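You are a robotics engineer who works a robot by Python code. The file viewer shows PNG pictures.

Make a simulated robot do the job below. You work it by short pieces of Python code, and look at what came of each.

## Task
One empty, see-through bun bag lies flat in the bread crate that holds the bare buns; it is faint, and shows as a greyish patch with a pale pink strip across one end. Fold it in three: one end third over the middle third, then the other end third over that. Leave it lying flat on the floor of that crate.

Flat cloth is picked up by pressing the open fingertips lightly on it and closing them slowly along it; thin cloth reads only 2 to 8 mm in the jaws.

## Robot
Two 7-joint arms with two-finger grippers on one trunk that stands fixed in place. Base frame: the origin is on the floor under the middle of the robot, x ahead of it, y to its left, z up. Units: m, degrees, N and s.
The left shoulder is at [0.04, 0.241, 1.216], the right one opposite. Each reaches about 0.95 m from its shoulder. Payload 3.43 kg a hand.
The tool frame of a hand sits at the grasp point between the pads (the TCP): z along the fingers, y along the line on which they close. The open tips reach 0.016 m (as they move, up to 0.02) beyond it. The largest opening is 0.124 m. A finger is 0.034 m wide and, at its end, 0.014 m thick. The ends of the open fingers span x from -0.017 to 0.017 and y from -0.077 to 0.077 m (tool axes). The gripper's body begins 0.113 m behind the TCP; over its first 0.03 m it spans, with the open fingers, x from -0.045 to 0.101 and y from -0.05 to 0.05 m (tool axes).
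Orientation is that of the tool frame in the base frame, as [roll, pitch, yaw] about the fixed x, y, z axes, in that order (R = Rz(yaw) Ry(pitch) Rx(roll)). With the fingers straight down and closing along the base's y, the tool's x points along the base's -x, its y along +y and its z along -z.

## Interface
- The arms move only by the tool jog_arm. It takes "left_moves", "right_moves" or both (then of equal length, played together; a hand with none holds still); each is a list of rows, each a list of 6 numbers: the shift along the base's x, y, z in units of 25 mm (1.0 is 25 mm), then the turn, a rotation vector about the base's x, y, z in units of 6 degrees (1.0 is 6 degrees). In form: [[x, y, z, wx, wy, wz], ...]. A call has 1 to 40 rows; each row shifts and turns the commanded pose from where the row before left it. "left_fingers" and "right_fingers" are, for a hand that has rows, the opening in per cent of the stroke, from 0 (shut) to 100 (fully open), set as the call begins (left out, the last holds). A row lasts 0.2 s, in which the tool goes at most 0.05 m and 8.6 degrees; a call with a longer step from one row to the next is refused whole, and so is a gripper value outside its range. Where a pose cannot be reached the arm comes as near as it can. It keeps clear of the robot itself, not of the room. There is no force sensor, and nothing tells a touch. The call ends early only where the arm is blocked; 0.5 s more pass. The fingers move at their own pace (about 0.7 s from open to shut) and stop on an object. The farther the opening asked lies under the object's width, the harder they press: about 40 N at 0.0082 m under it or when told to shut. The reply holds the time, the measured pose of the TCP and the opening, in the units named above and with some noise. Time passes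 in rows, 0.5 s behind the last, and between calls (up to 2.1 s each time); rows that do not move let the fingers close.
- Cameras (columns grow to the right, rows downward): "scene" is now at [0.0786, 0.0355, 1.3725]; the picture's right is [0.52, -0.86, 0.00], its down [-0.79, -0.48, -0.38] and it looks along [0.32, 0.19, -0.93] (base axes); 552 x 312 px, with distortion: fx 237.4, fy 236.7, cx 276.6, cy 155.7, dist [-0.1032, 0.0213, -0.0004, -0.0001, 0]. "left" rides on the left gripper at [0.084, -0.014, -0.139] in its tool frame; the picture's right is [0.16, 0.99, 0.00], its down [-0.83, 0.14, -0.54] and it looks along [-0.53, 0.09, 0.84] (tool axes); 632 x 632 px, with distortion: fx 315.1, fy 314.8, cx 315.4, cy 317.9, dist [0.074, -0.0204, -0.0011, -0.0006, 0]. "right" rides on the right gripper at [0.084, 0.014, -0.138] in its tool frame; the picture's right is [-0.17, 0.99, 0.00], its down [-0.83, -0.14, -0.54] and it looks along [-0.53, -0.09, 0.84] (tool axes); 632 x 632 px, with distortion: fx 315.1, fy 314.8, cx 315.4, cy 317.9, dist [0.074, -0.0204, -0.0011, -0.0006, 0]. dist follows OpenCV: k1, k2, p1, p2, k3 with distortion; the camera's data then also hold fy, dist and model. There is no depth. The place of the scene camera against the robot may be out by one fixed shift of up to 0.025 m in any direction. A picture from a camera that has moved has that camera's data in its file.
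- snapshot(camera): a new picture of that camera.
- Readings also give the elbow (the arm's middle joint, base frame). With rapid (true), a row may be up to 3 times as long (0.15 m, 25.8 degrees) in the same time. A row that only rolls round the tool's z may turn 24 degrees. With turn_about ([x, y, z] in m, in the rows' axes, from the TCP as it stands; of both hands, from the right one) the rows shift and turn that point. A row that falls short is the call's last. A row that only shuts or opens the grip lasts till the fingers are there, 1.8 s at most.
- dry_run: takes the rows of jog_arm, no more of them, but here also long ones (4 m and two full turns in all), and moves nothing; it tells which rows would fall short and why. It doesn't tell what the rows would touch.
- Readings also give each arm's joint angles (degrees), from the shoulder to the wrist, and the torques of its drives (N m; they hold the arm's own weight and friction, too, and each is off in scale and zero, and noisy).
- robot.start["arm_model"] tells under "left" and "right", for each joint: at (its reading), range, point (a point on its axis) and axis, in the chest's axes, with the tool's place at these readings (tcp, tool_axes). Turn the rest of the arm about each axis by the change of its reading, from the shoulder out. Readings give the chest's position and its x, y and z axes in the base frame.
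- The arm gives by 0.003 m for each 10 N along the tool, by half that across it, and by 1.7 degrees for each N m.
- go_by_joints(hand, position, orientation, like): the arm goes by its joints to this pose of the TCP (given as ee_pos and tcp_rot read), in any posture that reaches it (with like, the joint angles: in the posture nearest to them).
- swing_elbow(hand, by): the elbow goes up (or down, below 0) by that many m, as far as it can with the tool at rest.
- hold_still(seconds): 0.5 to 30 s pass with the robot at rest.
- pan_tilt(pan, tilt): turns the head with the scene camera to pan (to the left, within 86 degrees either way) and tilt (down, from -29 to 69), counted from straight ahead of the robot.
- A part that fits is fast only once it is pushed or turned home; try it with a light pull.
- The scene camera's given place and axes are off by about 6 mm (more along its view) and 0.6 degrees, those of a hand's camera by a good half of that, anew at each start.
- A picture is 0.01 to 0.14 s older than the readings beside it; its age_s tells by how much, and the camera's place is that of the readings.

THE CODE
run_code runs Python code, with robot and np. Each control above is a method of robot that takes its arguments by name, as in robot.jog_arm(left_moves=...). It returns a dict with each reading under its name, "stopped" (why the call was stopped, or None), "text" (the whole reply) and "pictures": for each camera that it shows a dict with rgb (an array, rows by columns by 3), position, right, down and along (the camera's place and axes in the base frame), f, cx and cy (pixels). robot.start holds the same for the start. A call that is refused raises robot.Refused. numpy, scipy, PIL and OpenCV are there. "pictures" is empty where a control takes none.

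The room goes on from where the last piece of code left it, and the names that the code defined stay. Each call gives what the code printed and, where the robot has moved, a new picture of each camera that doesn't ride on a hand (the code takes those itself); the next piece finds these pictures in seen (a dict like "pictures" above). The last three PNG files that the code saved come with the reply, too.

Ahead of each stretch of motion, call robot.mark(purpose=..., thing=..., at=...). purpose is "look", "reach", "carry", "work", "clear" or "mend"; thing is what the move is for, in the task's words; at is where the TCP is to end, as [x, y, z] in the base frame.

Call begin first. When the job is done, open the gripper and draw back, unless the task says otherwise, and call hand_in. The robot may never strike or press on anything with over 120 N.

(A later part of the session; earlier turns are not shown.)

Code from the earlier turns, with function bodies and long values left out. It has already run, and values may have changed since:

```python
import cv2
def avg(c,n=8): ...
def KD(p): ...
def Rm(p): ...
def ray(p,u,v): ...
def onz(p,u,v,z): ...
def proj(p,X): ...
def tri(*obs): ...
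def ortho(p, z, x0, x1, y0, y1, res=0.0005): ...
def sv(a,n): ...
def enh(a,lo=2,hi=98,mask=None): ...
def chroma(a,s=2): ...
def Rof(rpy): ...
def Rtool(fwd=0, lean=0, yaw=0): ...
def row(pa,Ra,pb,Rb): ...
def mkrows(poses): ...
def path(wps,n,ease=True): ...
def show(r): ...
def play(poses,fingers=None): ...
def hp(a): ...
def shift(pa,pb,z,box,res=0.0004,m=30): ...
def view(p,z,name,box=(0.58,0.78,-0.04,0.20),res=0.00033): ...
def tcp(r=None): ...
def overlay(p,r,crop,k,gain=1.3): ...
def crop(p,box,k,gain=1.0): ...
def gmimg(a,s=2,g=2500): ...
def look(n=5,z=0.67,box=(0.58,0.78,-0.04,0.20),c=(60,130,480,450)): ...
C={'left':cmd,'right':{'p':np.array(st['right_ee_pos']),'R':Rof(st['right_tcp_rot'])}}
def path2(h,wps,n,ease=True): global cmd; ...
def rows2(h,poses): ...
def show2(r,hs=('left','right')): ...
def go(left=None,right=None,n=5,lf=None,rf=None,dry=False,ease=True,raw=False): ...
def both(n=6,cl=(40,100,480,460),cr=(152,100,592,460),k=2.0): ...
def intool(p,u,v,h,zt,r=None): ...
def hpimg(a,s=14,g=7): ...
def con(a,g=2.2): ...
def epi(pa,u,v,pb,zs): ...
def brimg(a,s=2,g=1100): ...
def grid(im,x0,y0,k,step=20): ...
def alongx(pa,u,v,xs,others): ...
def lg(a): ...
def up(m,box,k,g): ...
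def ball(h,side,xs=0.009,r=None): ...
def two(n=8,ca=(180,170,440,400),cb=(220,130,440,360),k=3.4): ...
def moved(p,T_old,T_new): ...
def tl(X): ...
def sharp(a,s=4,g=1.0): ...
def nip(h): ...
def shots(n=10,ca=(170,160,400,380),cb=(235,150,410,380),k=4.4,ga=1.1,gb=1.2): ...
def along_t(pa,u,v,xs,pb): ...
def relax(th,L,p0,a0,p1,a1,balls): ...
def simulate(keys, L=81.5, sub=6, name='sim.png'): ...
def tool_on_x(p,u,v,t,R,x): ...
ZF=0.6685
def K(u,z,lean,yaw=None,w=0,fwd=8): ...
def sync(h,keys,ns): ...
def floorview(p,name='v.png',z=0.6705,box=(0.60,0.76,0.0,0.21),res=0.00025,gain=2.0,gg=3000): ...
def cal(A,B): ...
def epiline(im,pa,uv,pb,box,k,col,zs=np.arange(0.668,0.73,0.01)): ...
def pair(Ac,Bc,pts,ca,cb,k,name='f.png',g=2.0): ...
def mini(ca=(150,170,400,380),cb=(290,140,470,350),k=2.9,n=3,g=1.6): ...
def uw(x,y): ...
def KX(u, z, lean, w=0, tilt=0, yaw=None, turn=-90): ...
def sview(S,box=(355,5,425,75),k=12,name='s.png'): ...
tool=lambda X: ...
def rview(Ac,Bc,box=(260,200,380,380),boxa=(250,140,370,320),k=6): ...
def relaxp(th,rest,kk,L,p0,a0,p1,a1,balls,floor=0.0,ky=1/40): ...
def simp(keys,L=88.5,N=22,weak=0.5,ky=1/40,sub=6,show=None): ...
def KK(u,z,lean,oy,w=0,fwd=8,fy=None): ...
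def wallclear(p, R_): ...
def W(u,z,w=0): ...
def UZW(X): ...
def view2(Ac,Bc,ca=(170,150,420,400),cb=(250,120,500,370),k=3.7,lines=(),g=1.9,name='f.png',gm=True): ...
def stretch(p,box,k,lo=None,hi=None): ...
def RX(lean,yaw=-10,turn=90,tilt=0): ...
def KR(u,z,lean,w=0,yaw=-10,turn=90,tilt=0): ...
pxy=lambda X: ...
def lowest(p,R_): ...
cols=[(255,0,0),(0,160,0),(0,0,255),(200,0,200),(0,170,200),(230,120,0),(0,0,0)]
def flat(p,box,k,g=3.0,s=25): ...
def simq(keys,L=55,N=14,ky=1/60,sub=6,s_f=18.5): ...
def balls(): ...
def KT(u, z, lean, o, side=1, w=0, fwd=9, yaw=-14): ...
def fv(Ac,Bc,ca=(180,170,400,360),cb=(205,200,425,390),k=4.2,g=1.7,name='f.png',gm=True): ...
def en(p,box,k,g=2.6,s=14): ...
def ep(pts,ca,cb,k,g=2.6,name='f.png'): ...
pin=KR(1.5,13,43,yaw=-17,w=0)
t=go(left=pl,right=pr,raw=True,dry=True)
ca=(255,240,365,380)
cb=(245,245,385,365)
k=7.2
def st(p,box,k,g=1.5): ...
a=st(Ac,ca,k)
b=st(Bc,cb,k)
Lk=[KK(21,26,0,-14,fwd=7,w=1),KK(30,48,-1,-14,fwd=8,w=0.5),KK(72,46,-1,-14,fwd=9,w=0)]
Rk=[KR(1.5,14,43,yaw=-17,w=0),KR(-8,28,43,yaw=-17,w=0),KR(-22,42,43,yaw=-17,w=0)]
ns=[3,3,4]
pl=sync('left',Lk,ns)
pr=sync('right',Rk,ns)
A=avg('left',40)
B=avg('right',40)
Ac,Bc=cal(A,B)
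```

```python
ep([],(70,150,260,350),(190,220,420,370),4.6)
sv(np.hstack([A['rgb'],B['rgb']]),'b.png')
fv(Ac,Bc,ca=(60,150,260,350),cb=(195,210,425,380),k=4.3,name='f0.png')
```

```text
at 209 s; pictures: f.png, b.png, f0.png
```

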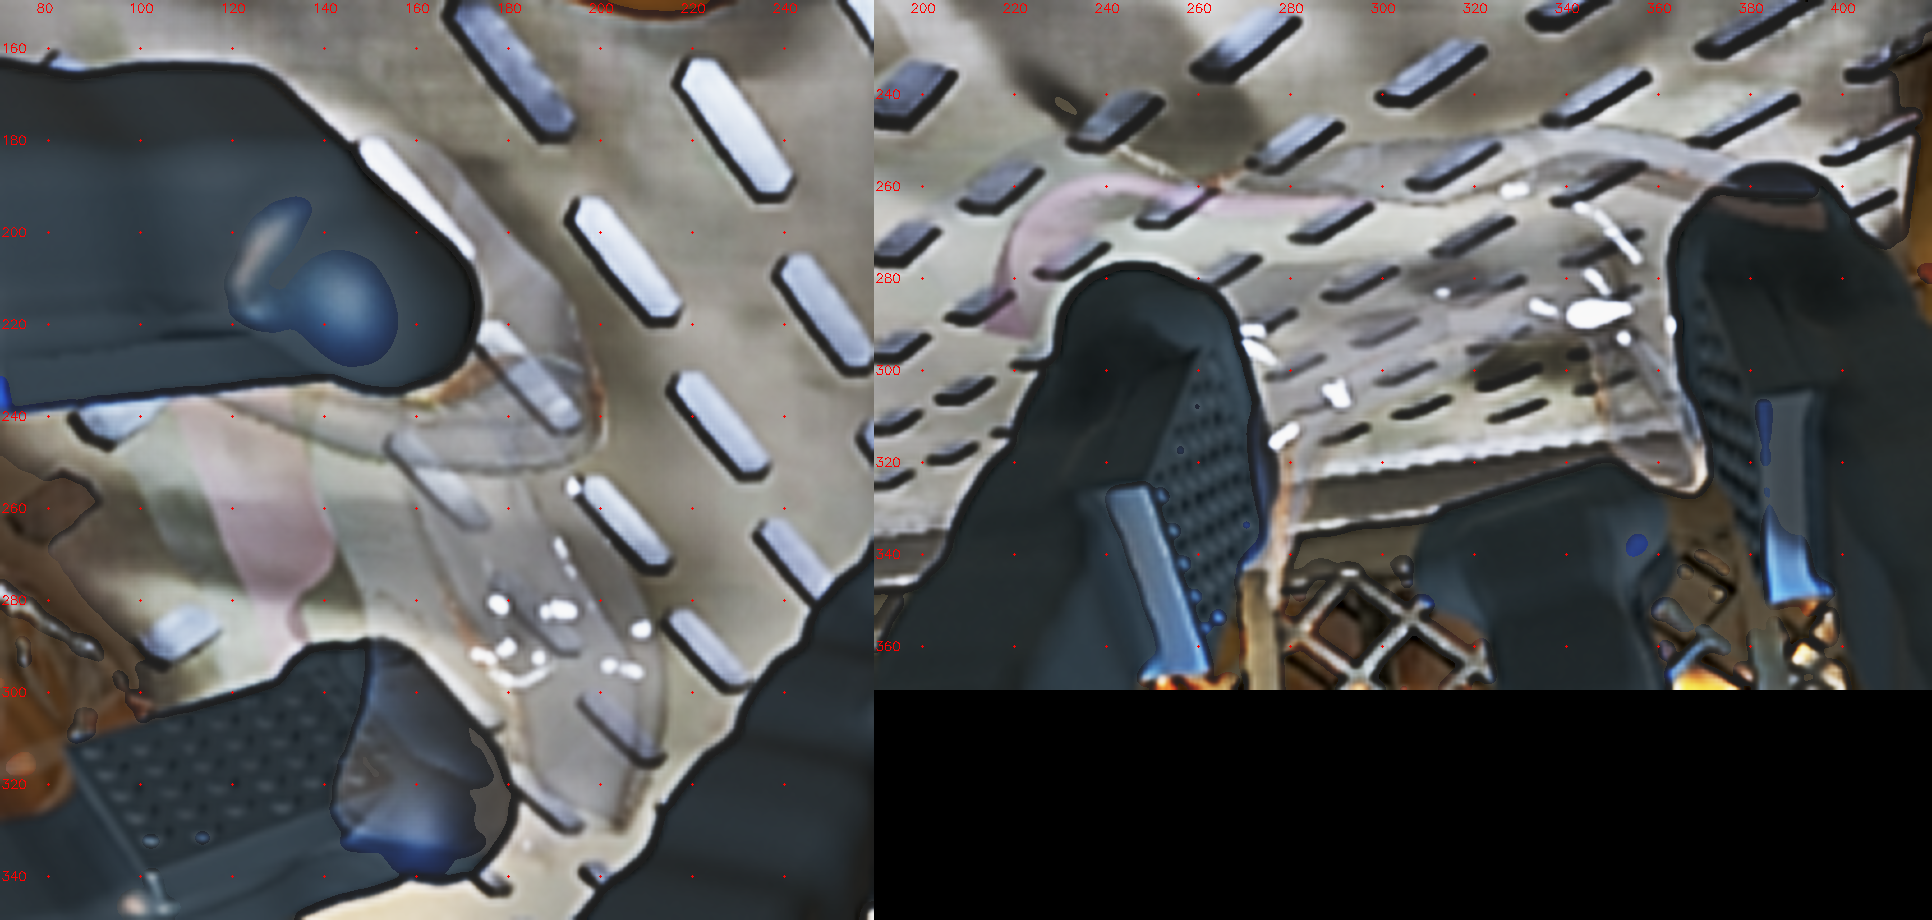

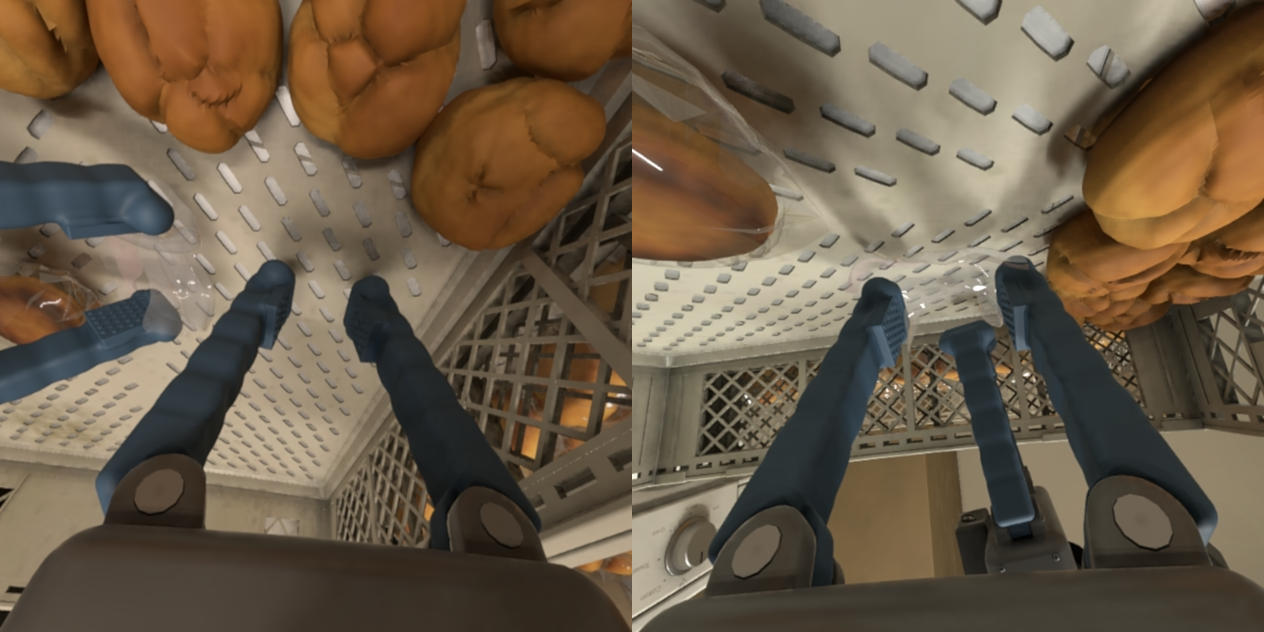

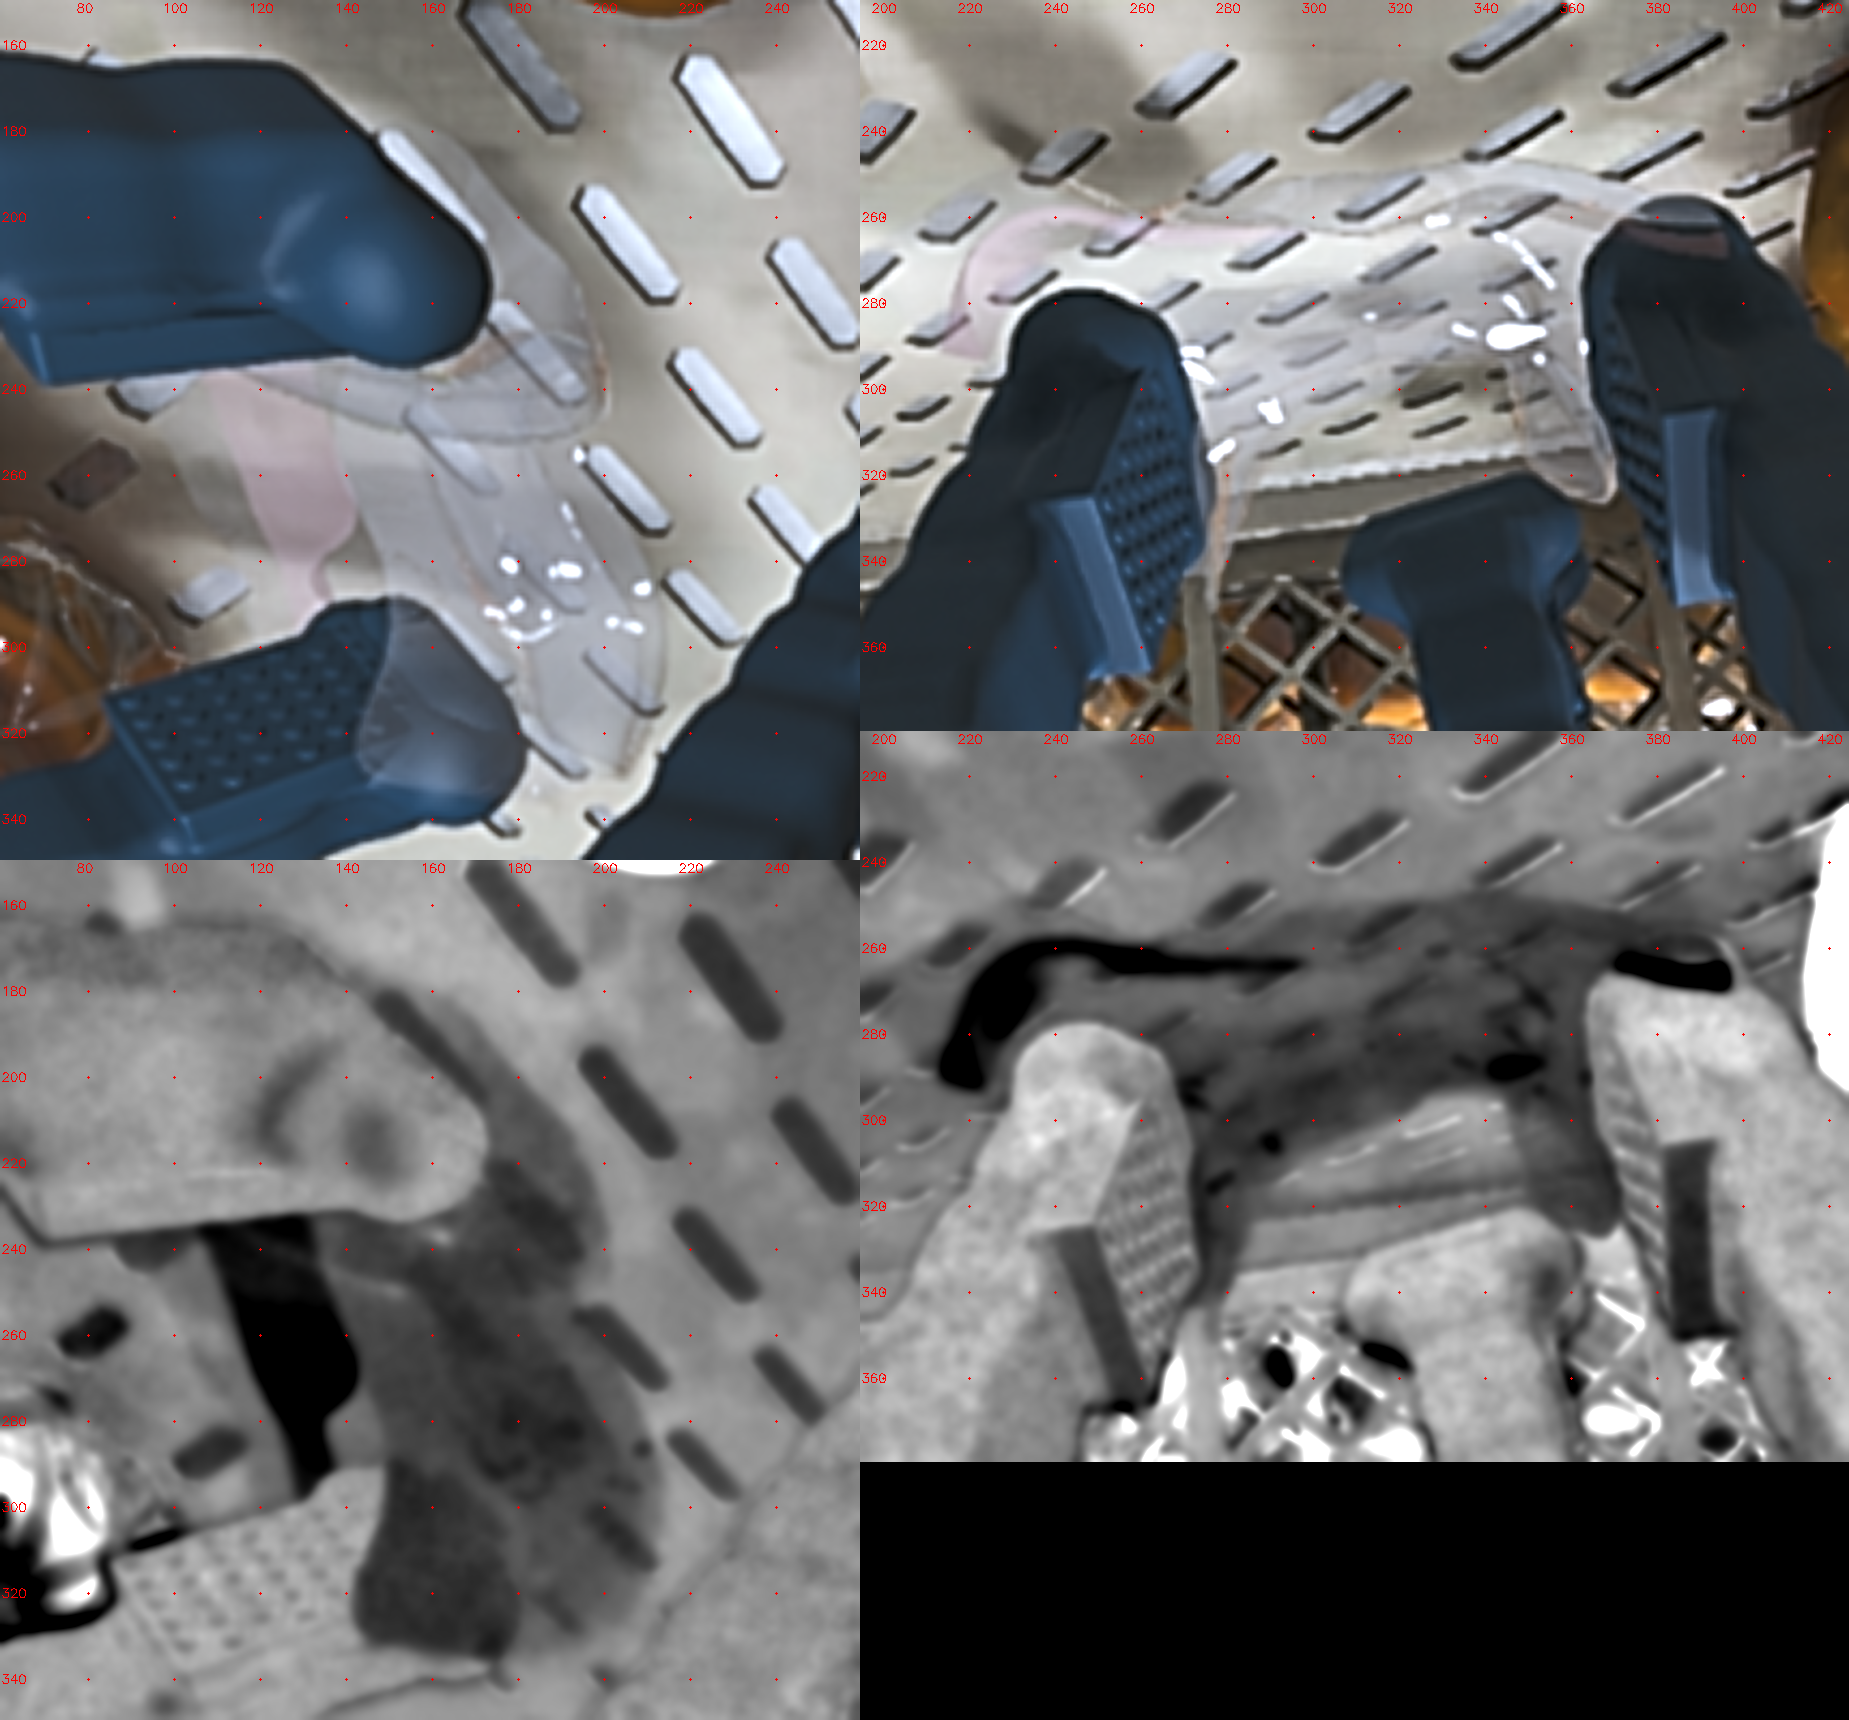

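```python
for n_,a_,b_ in [('heel c',(195,265),(312,303)),('near corner',(118,238),(349,320)),('far corner',(144,330),(278,345)),('near top',(175,252),(366,325))]:
    X,e=tri((Ac,*a_),(Bc,*b_));print(n_,UZW(X),e)
pr=sync('right',[KR(-4,30,43,yaw=-18,w=3),KR(4,18.5,43,yaw=-19,w=5)],[3,3])
t=go(right=pr,raw=True,dry=True);assert 'every row is in reach' in t
robot.mark(purpose='mend',thing='bun bag, back onto the crate floor',at=pr[-1][0].round(3).tolist())
go(right=pr,raw=True)
go(n=1,rf=60)
A=avg('left',30);B=avg('right',30);Ac,Bc=cal(A,B)
fv(Ac,Bc,ca=(120,150,320,350),cb=(185,205,445,375),k=4.1);balls()
```

```text
heel c [ 0.5 32.6  3.4] [array([-0.3,  4.9]), array([ 3.2, -2.9])]
near corner [-23.5  52.9 -18.6] [array([0.3, 5.7]), array([ 3.7, -3. ])]
far corner [-17.1  61.4  24.9] [array([ 0.5, -1.8]), array([-1. ,  1.4])]
near top [  1.5  54.  -22.9] [array([-0.2, -5.3]), array([-3. ,  2.5])]
every row is in reach
t 210.7 stopped None
  right [0.6792, 0.052, 0.6945] err mm [-1.6 -0.9  0.9] rot err [0.1 0.1 0.3] open 0.0495 tau [23.96, -3.25, 3.52, 5.84] q [51.5, -0.4, -53.4, 28.5, 99.0, -55.5, -55.3] elb [0.3385, -0.2148, 1.0017]
t 211.4 stopped None
  right [0.6793, 0.0521, 0.6945] err mm [-1.5 -0.8  0.9] rot err [0.1 0.1 0.3] open 0.0744 tau [23.12, -2.48, 3.51, 6.15] q [51.5, -0.4, -53.4, 28.6, 98.9, -55.5, -55.3] elb [0.3385, -0.2148, 1.0017]
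left [[49.1, 46.4, -9.0], [49.1, 49.1, 8.8], [98.0, 45.5, -9.0], [98.1, 48.2, 8.8]]
right [[-7.4, 13.2, 49.5], [5.7, 25.5, 50.6], [0.1, 13.4, -43.2], [13.2, 25.7, -42.1]]
at 211 s; pictures: scene, f.png
```

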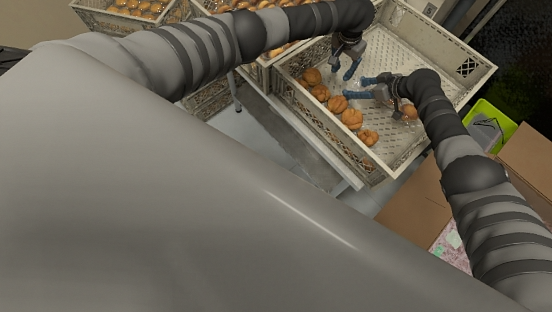

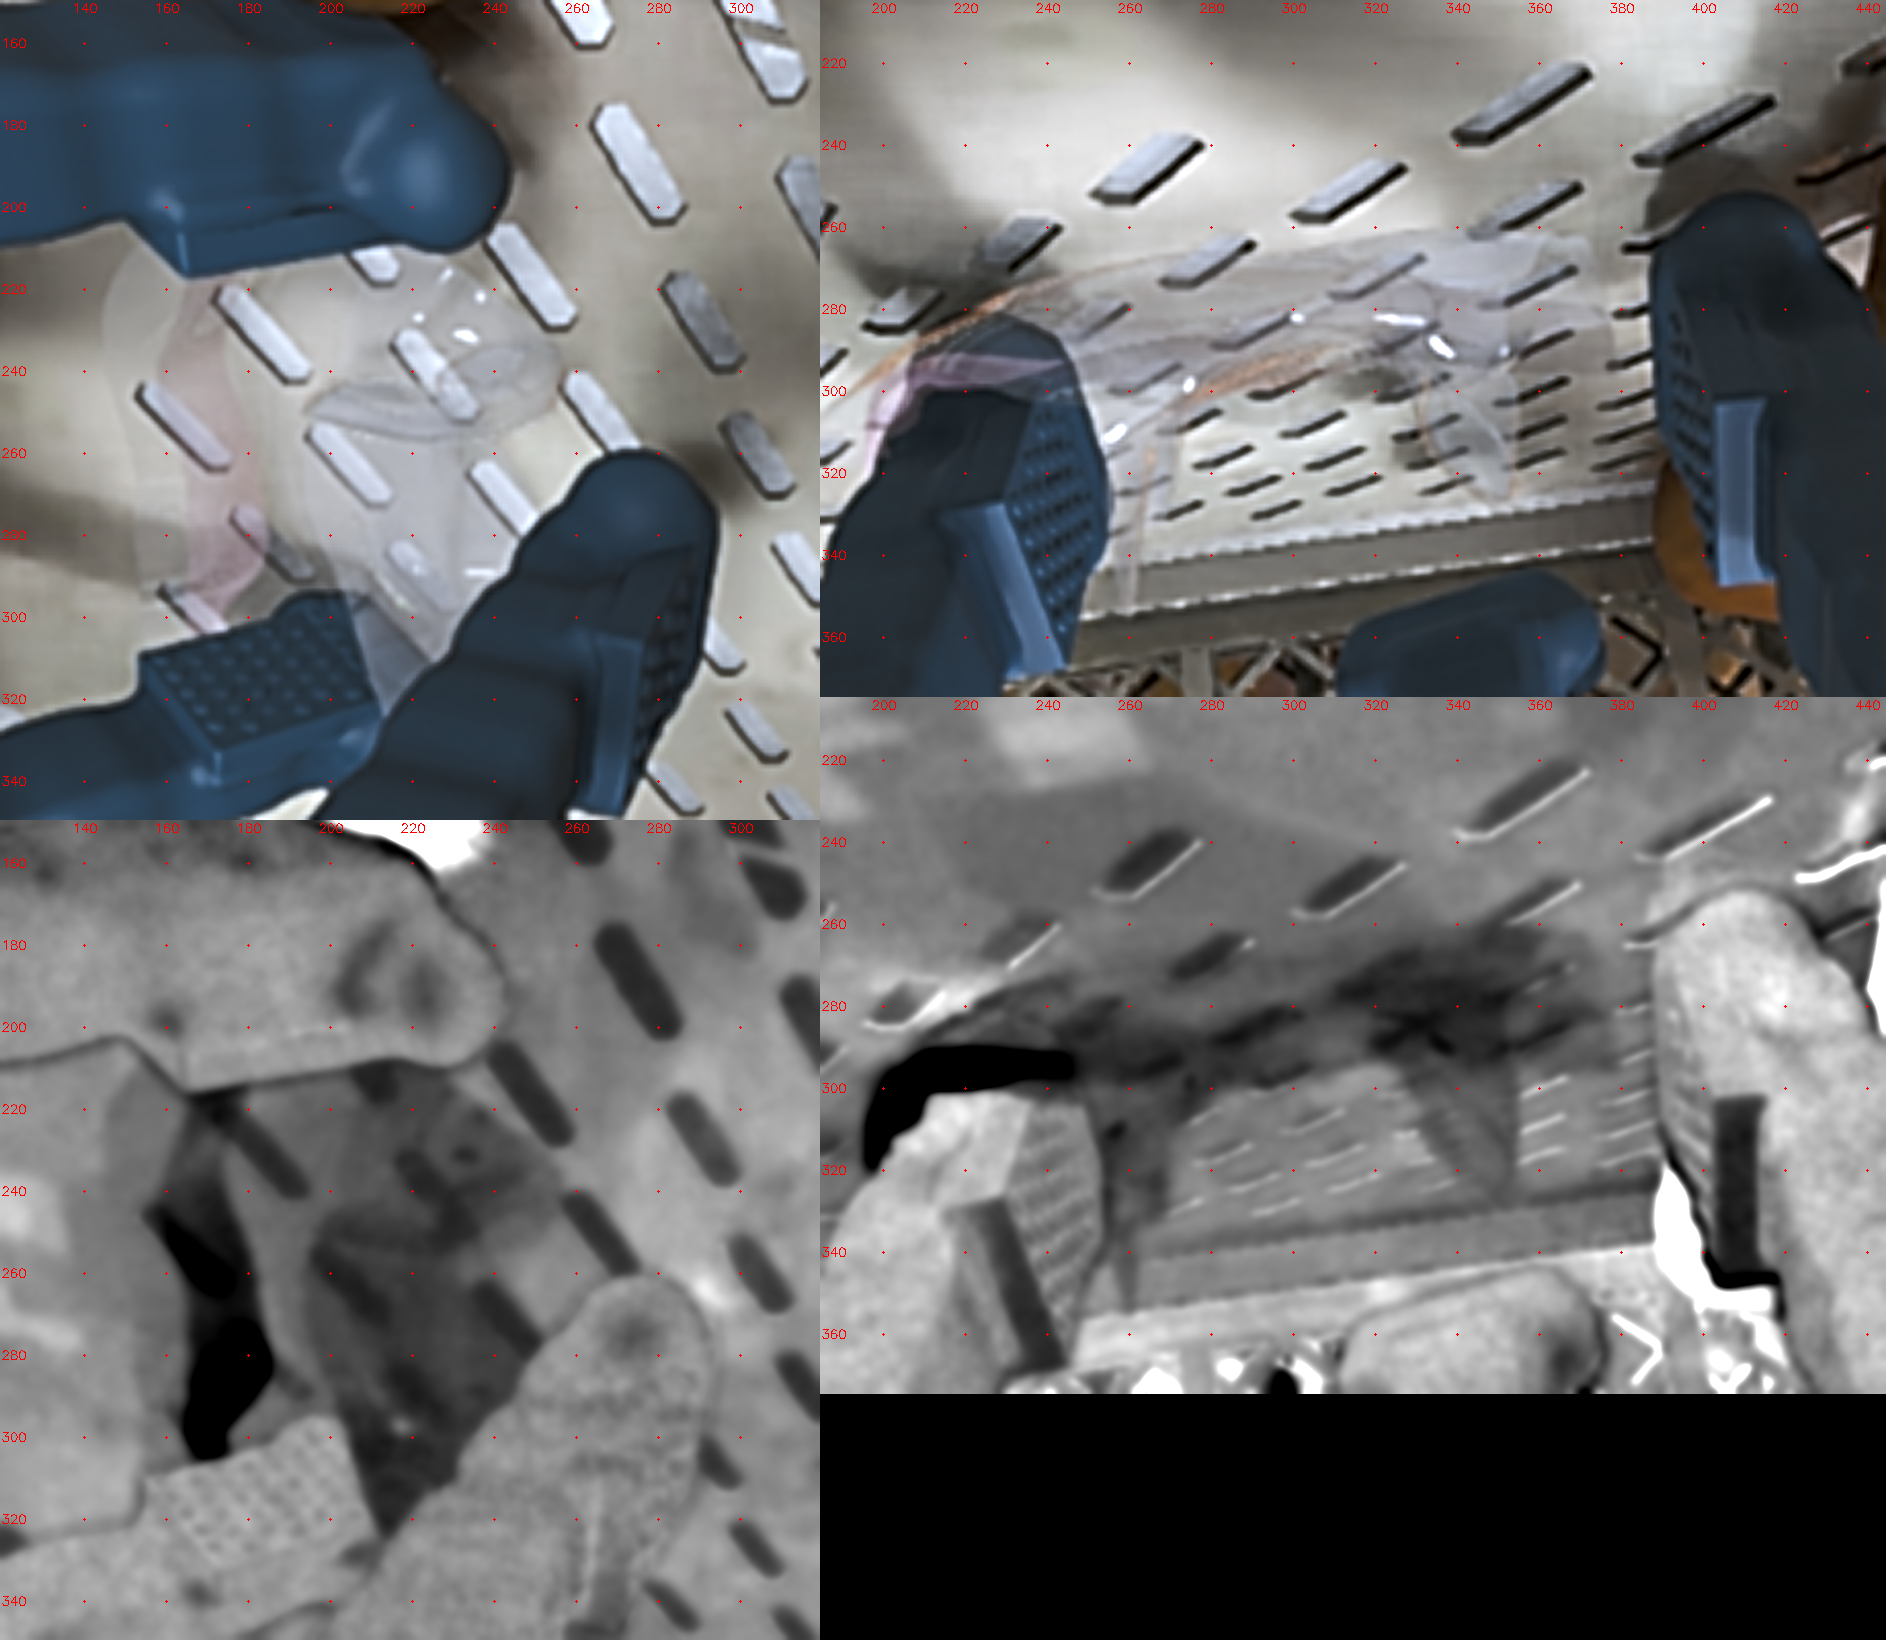

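```python
for n_,a_ in [('near corner',(194,250)),('near top',(225,257)),('near heel',(256,243)),('heel',(233,260)),('heel c',(238,275)),('edge c',(196,280)),('far corner',(213,322)),('near side',(222,212)),('pink edge',(150,260))]:
    print(n_,[UZW(onz(Ac,*a_,ZF+z/1000)).tolist() for z in(2,12,22,32)])
ep([(194,250),(225,257),(256,243),(236,268),(196,280),(213,322),(222,212)],(135,195,275,335),(190,245,395,365),5.6,g=2.4)
```

```text
near corner [[-10.6, 2.0, 11.2], [-6.7, 12.0, 4.7], [-2.7, 22.0, -1.7], [1.2, 32.0, -8.2]]
near top [[8.6, 2.0, 12.3], [11.5, 12.0, 5.8], [14.3, 22.0, -0.7], [17.2, 32.0, -7.2]]
near heel [[28.1, 2.0, -1.7], [29.9, 12.0, -7.4], [31.6, 22.0, -13.1], [33.4, 32.0, -18.9]]
heel [[13.7, 2.0, 13.6], [16.2, 12.0, 7.0], [18.8, 22.0, 0.4], [21.4, 32.0, -6.2]]
heel c [[16.8, 2.0, 24.7], [19.2, 12.0, 17.5], [21.6, 22.0, 10.3], [23.9, 32.0, 3.1]]
edge c [[-11.6, 2.0, 34.7], [-7.6, 12.0, 27.0], [-3.6, 22.0, 19.2], [0.3, 32.0, 11.4]]
far corner [[-2.4, 2.0, 72.4], [1.1, 12.0, 62.5], [4.5, 22.0, 52.6], [8.0, 32.0, 42.8]]
near side [[8.1, 2.0, -17.7], [11.0, 12.0, -22.5], [13.8, 22.0, -27.4], [16.7, 32.0, -32.2]]
pink edge [[-39.5, 2.0, 24.6], [-33.9, 12.0, 17.4], [-28.4, 22.0, 10.2], [-22.8, 32.0, 3.0]]
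at 211 s; pictures: f.png
```

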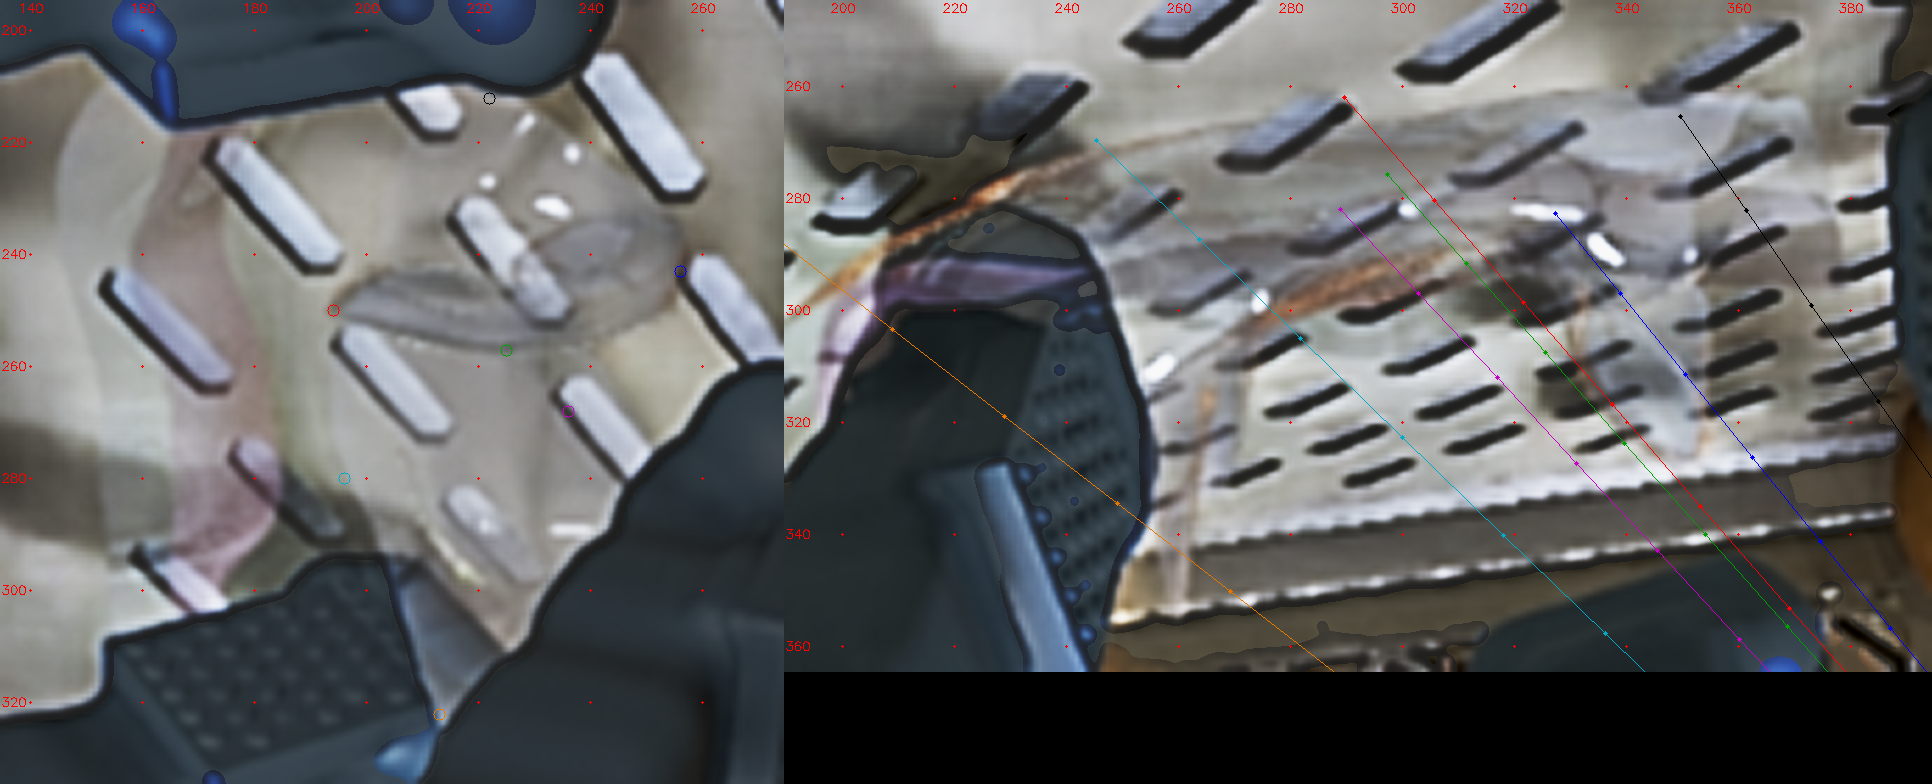

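```python
pr=sync('right',[KR(3.5,20,43,yaw=-19,w=3),KR(-3,30,43,yaw=-19,w=3)],[2,2])
robot.mark(purpose='mend',thing='bun bag, first end third',at=KR(20,17,43,yaw=-26,w=16)[0].round(3).tolist())
go(right=pr,raw=True)
A0=A
A=avg('left',16);B=avg('right',16);Ac,Bc=cal(A,B)
sv(np.hstack([en(A0,(135,195,275,335),4.5),en(A,(135,195,275,335),4.5),en(B,(185,225,325,365),4.5)]),'f.png');balls()
```

```text
t 212.7 stopped None
  right [0.6768, 0.0456, 0.7068] err mm [-0.4 -1.   1.7] rot err [0.1 0.  0.2] open 0.0744 tau [22.87, -1.88, 4.7, 6.4] q [50.2, 3.6, -54.9, 37.0, 97.1, -56.3, -49.0] elb [0.3317, -0.2382, 0.9975]
left [[49.0, 46.5, -9.0], [49.0, 49.2, 8.8], [97.9, 45.6, -9.0], [98.0, 48.3, 8.8]]
right [[-14.5, 25.5, 48.6], [-1.4, 37.8, 49.7], [-6.6, 25.6, -44.1], [6.5, 37.9, -42.9]]
at 213 s; pictures: scene, f.png
```

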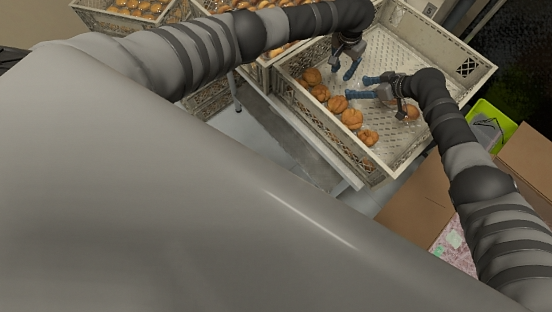

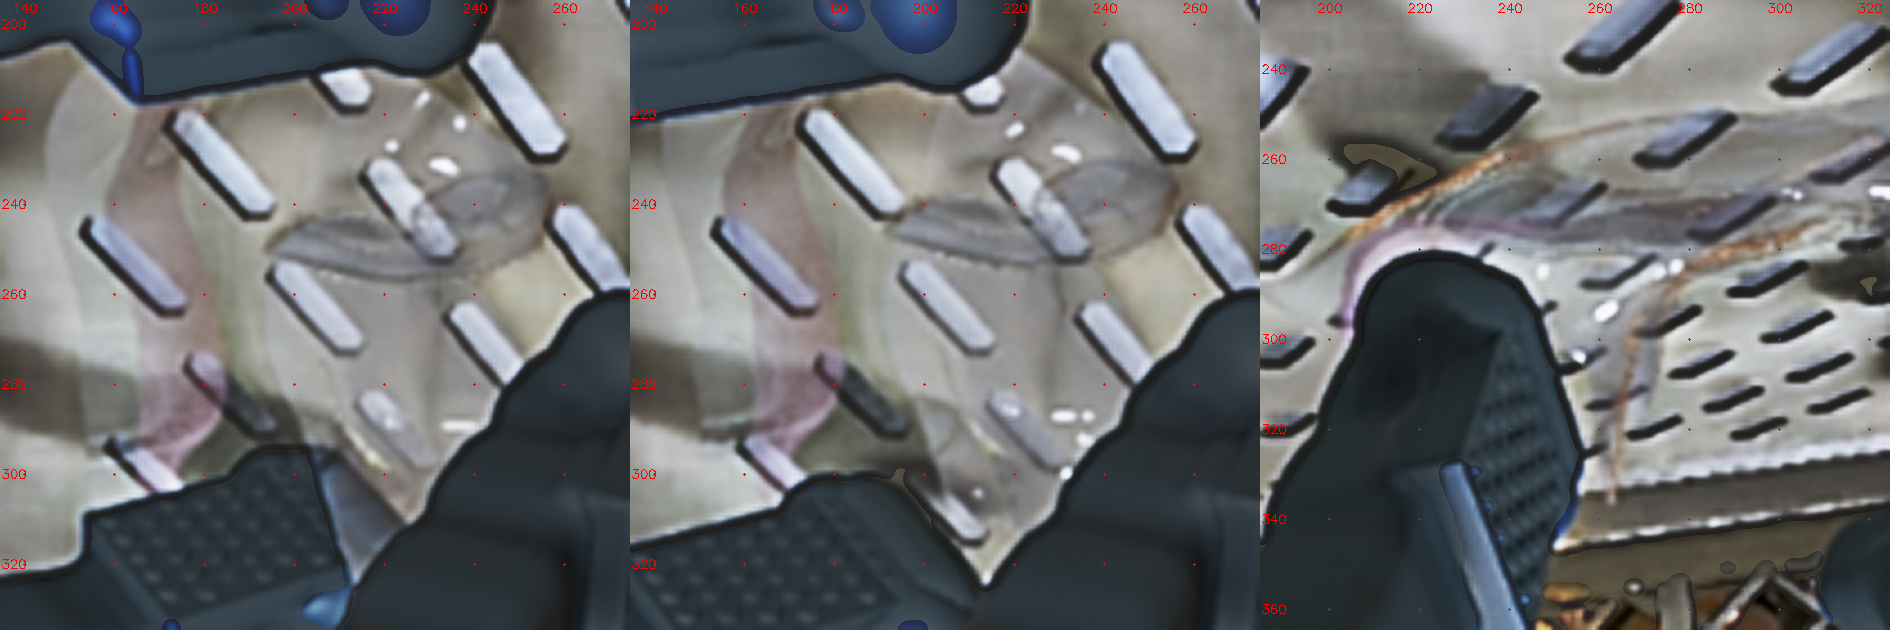

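```python
go(right=sync('right',[KR(-8,46,43,yaw=-21,w=6)],[3]),raw=True)
pr=sync('right',[KR(-7,50,43,yaw=-24,w=14),KR(10,46,43,yaw=-25,w=16)],[4,3])
t=go(right=pr+sync('right',[KR(20,17,43,yaw=-25,w=16)],[1]),raw=True,dry=True)
go(right=pr,raw=True,rf=0)
A=avg('left',30);B=avg('right',30);Ac,Bc=cal(A,B)
ep([(194,246),(225,253),(256,241),(236,268),(196,280),(213,322)],(135,195,275,335),(230,205,420,335),5.6,g=2.4);balls()
```

```text
t 213.7 stopped None
  right [0.6795, 0.0421, 0.7222] err mm [0.8 1.  1.1] rot err [0.1 0.1 0.4] open 0.0744 tau [23.8, -1.58, 5.26, 6.28] q [49.8, 6.7, -56.5, 44.2, 94.2, -55.8, -41.1] elb [0.3313, -0.2596, 0.9917]
every row is in reach
t 215.5 stopped None
  right [0.6917, 0.0564, 0.7238] err mm [-0.6  0.1  2.7] rot err [0.2 0.1 0.3] open 0.0002 tau [23.77, -2.89, 4.55, 5.83] q [51.0, 3.8, -56.8, 40.5, 91.3, -52.5, -38.5] elb [0.3348, -0.2378, 0.9996]
left [[49.0, 46.5, -9.0], [49.0, 49.2, 8.8], [97.9, 45.6, -9.0], [98.0, 48.3, 8.8]]
right [[1.8, 42.6, 23.3], [14.7, 54.9, 25.8], [5.3, 42.6, 4.8], [18.2, 54.9, 7.3]]
at 216 s; pictures: scene, f.png
```

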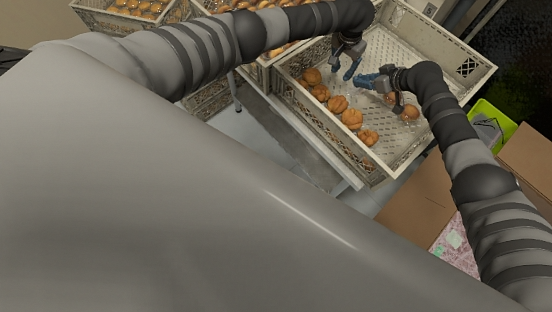

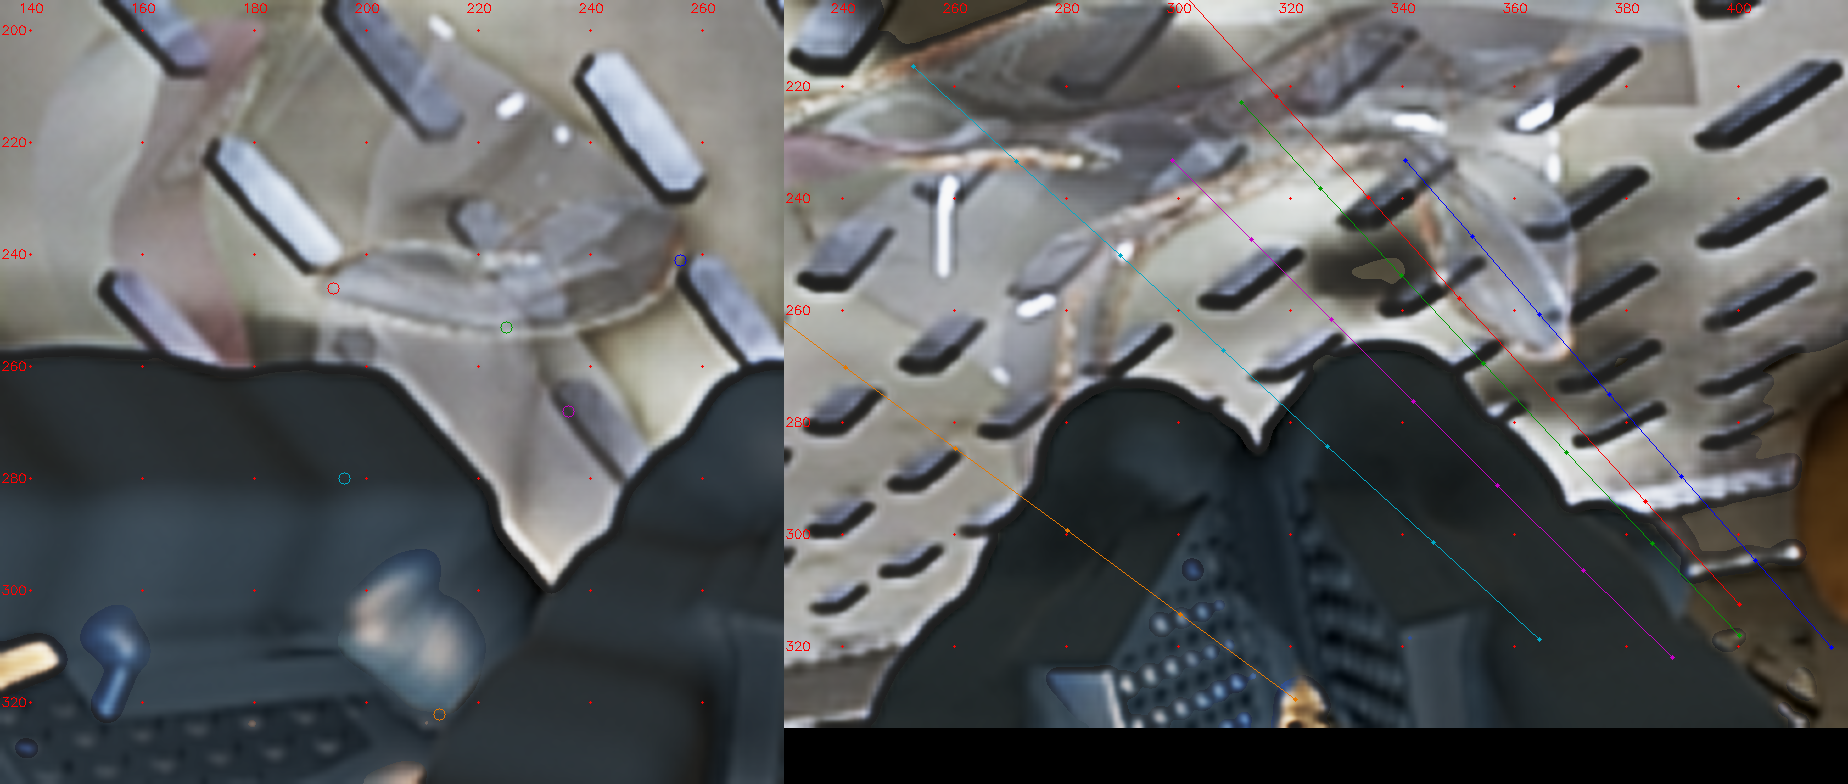

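```python
pr=sync('right',[KR(14,33,43,yaw=-25,w=17),KR(19,19,43,yaw=-25,w=17)],[3,3])
go(right=pr,raw=True)
A=avg('left',10);B=avg('right',10);Ac,Bc=cal(A,B)
fv(Ac,Bc,ca=(130,180,300,340),cb=(205,225,425,355),k=4.3,name='f0.png',gm=False);balls()
```

```text
t 217.3 stopped None
  right [0.694, 0.0644, 0.6957] err mm [-1.5 -0.4  1.6] rot err [0.3 0.1 0.2] open 0.0002 tau [23.95, -3.82, 3.36, 6.2] q [52.2, -2.8, -53.2, 26.2, 94.4, -50.2, -50.7] elb [0.3389, -0.1988, 1.0074]
left [[49.0, 46.5, -9.0], [49.0, 49.2, 8.8], [97.9, 45.6, -9.0], [98.0, 48.3, 8.8]]
right [[10.1, 14.4, 23.6], [23.0, 26.8, 26.1], [13.6, 14.5, 5.1], [26.5, 26.8, 7.6]]
at 217 s; pictures: scene, f0.png
```

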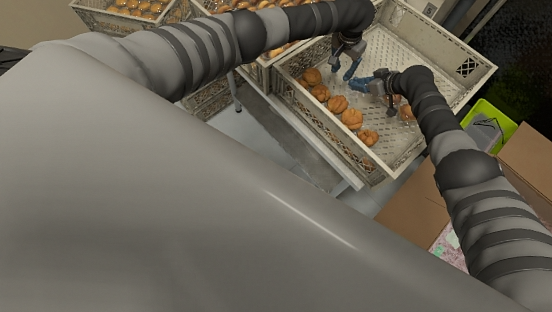

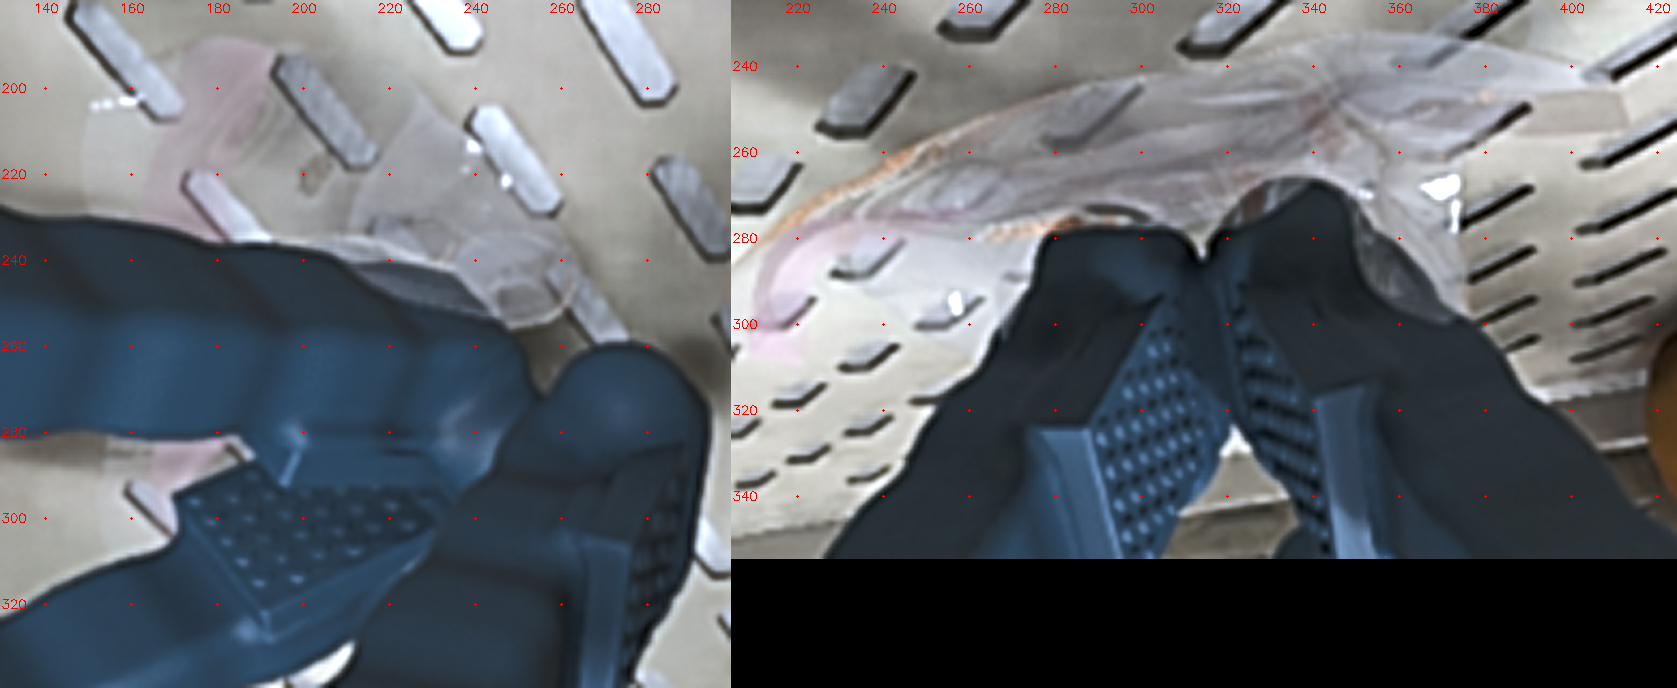

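```python
robot.mark(purpose='work',thing='bun bag, first end third',at=C['right']['p'].round(3).tolist())
go(n=1,rf=48)
A=avg('left',16);B=avg('right',16);Ac,Bc=cal(A,B)
fv(Ac,Bc,ca=(130,150,300,340),cb=(185,215,445,385),k=4.3);balls()
```

```text
t 218.4 stopped None
  right [0.6939, 0.0647, 0.6952] err mm [-1.6 -0.1  1.1] rot err [0.2 0.  0. ] open 0.0596 tau [22.9, -2.59, 3.0, 6.3] q [52.0, -2.7, -53.3, 26.6, 94.0, -49.9, -50.2] elb [0.338, -0.1997, 1.0058]
left [[49.1, 46.5, -9.0], [49.1, 49.2, 8.8], [98.0, 45.6, -9.0], [98.1, 48.3, 8.8]]
right [[4.7, 13.9, 52.6], [17.6, 26.2, 55.1], [19.6, 14.1, -24.2], [32.5, 26.4, -21.7]]
at 218 s; pictures: scene, f.png
```

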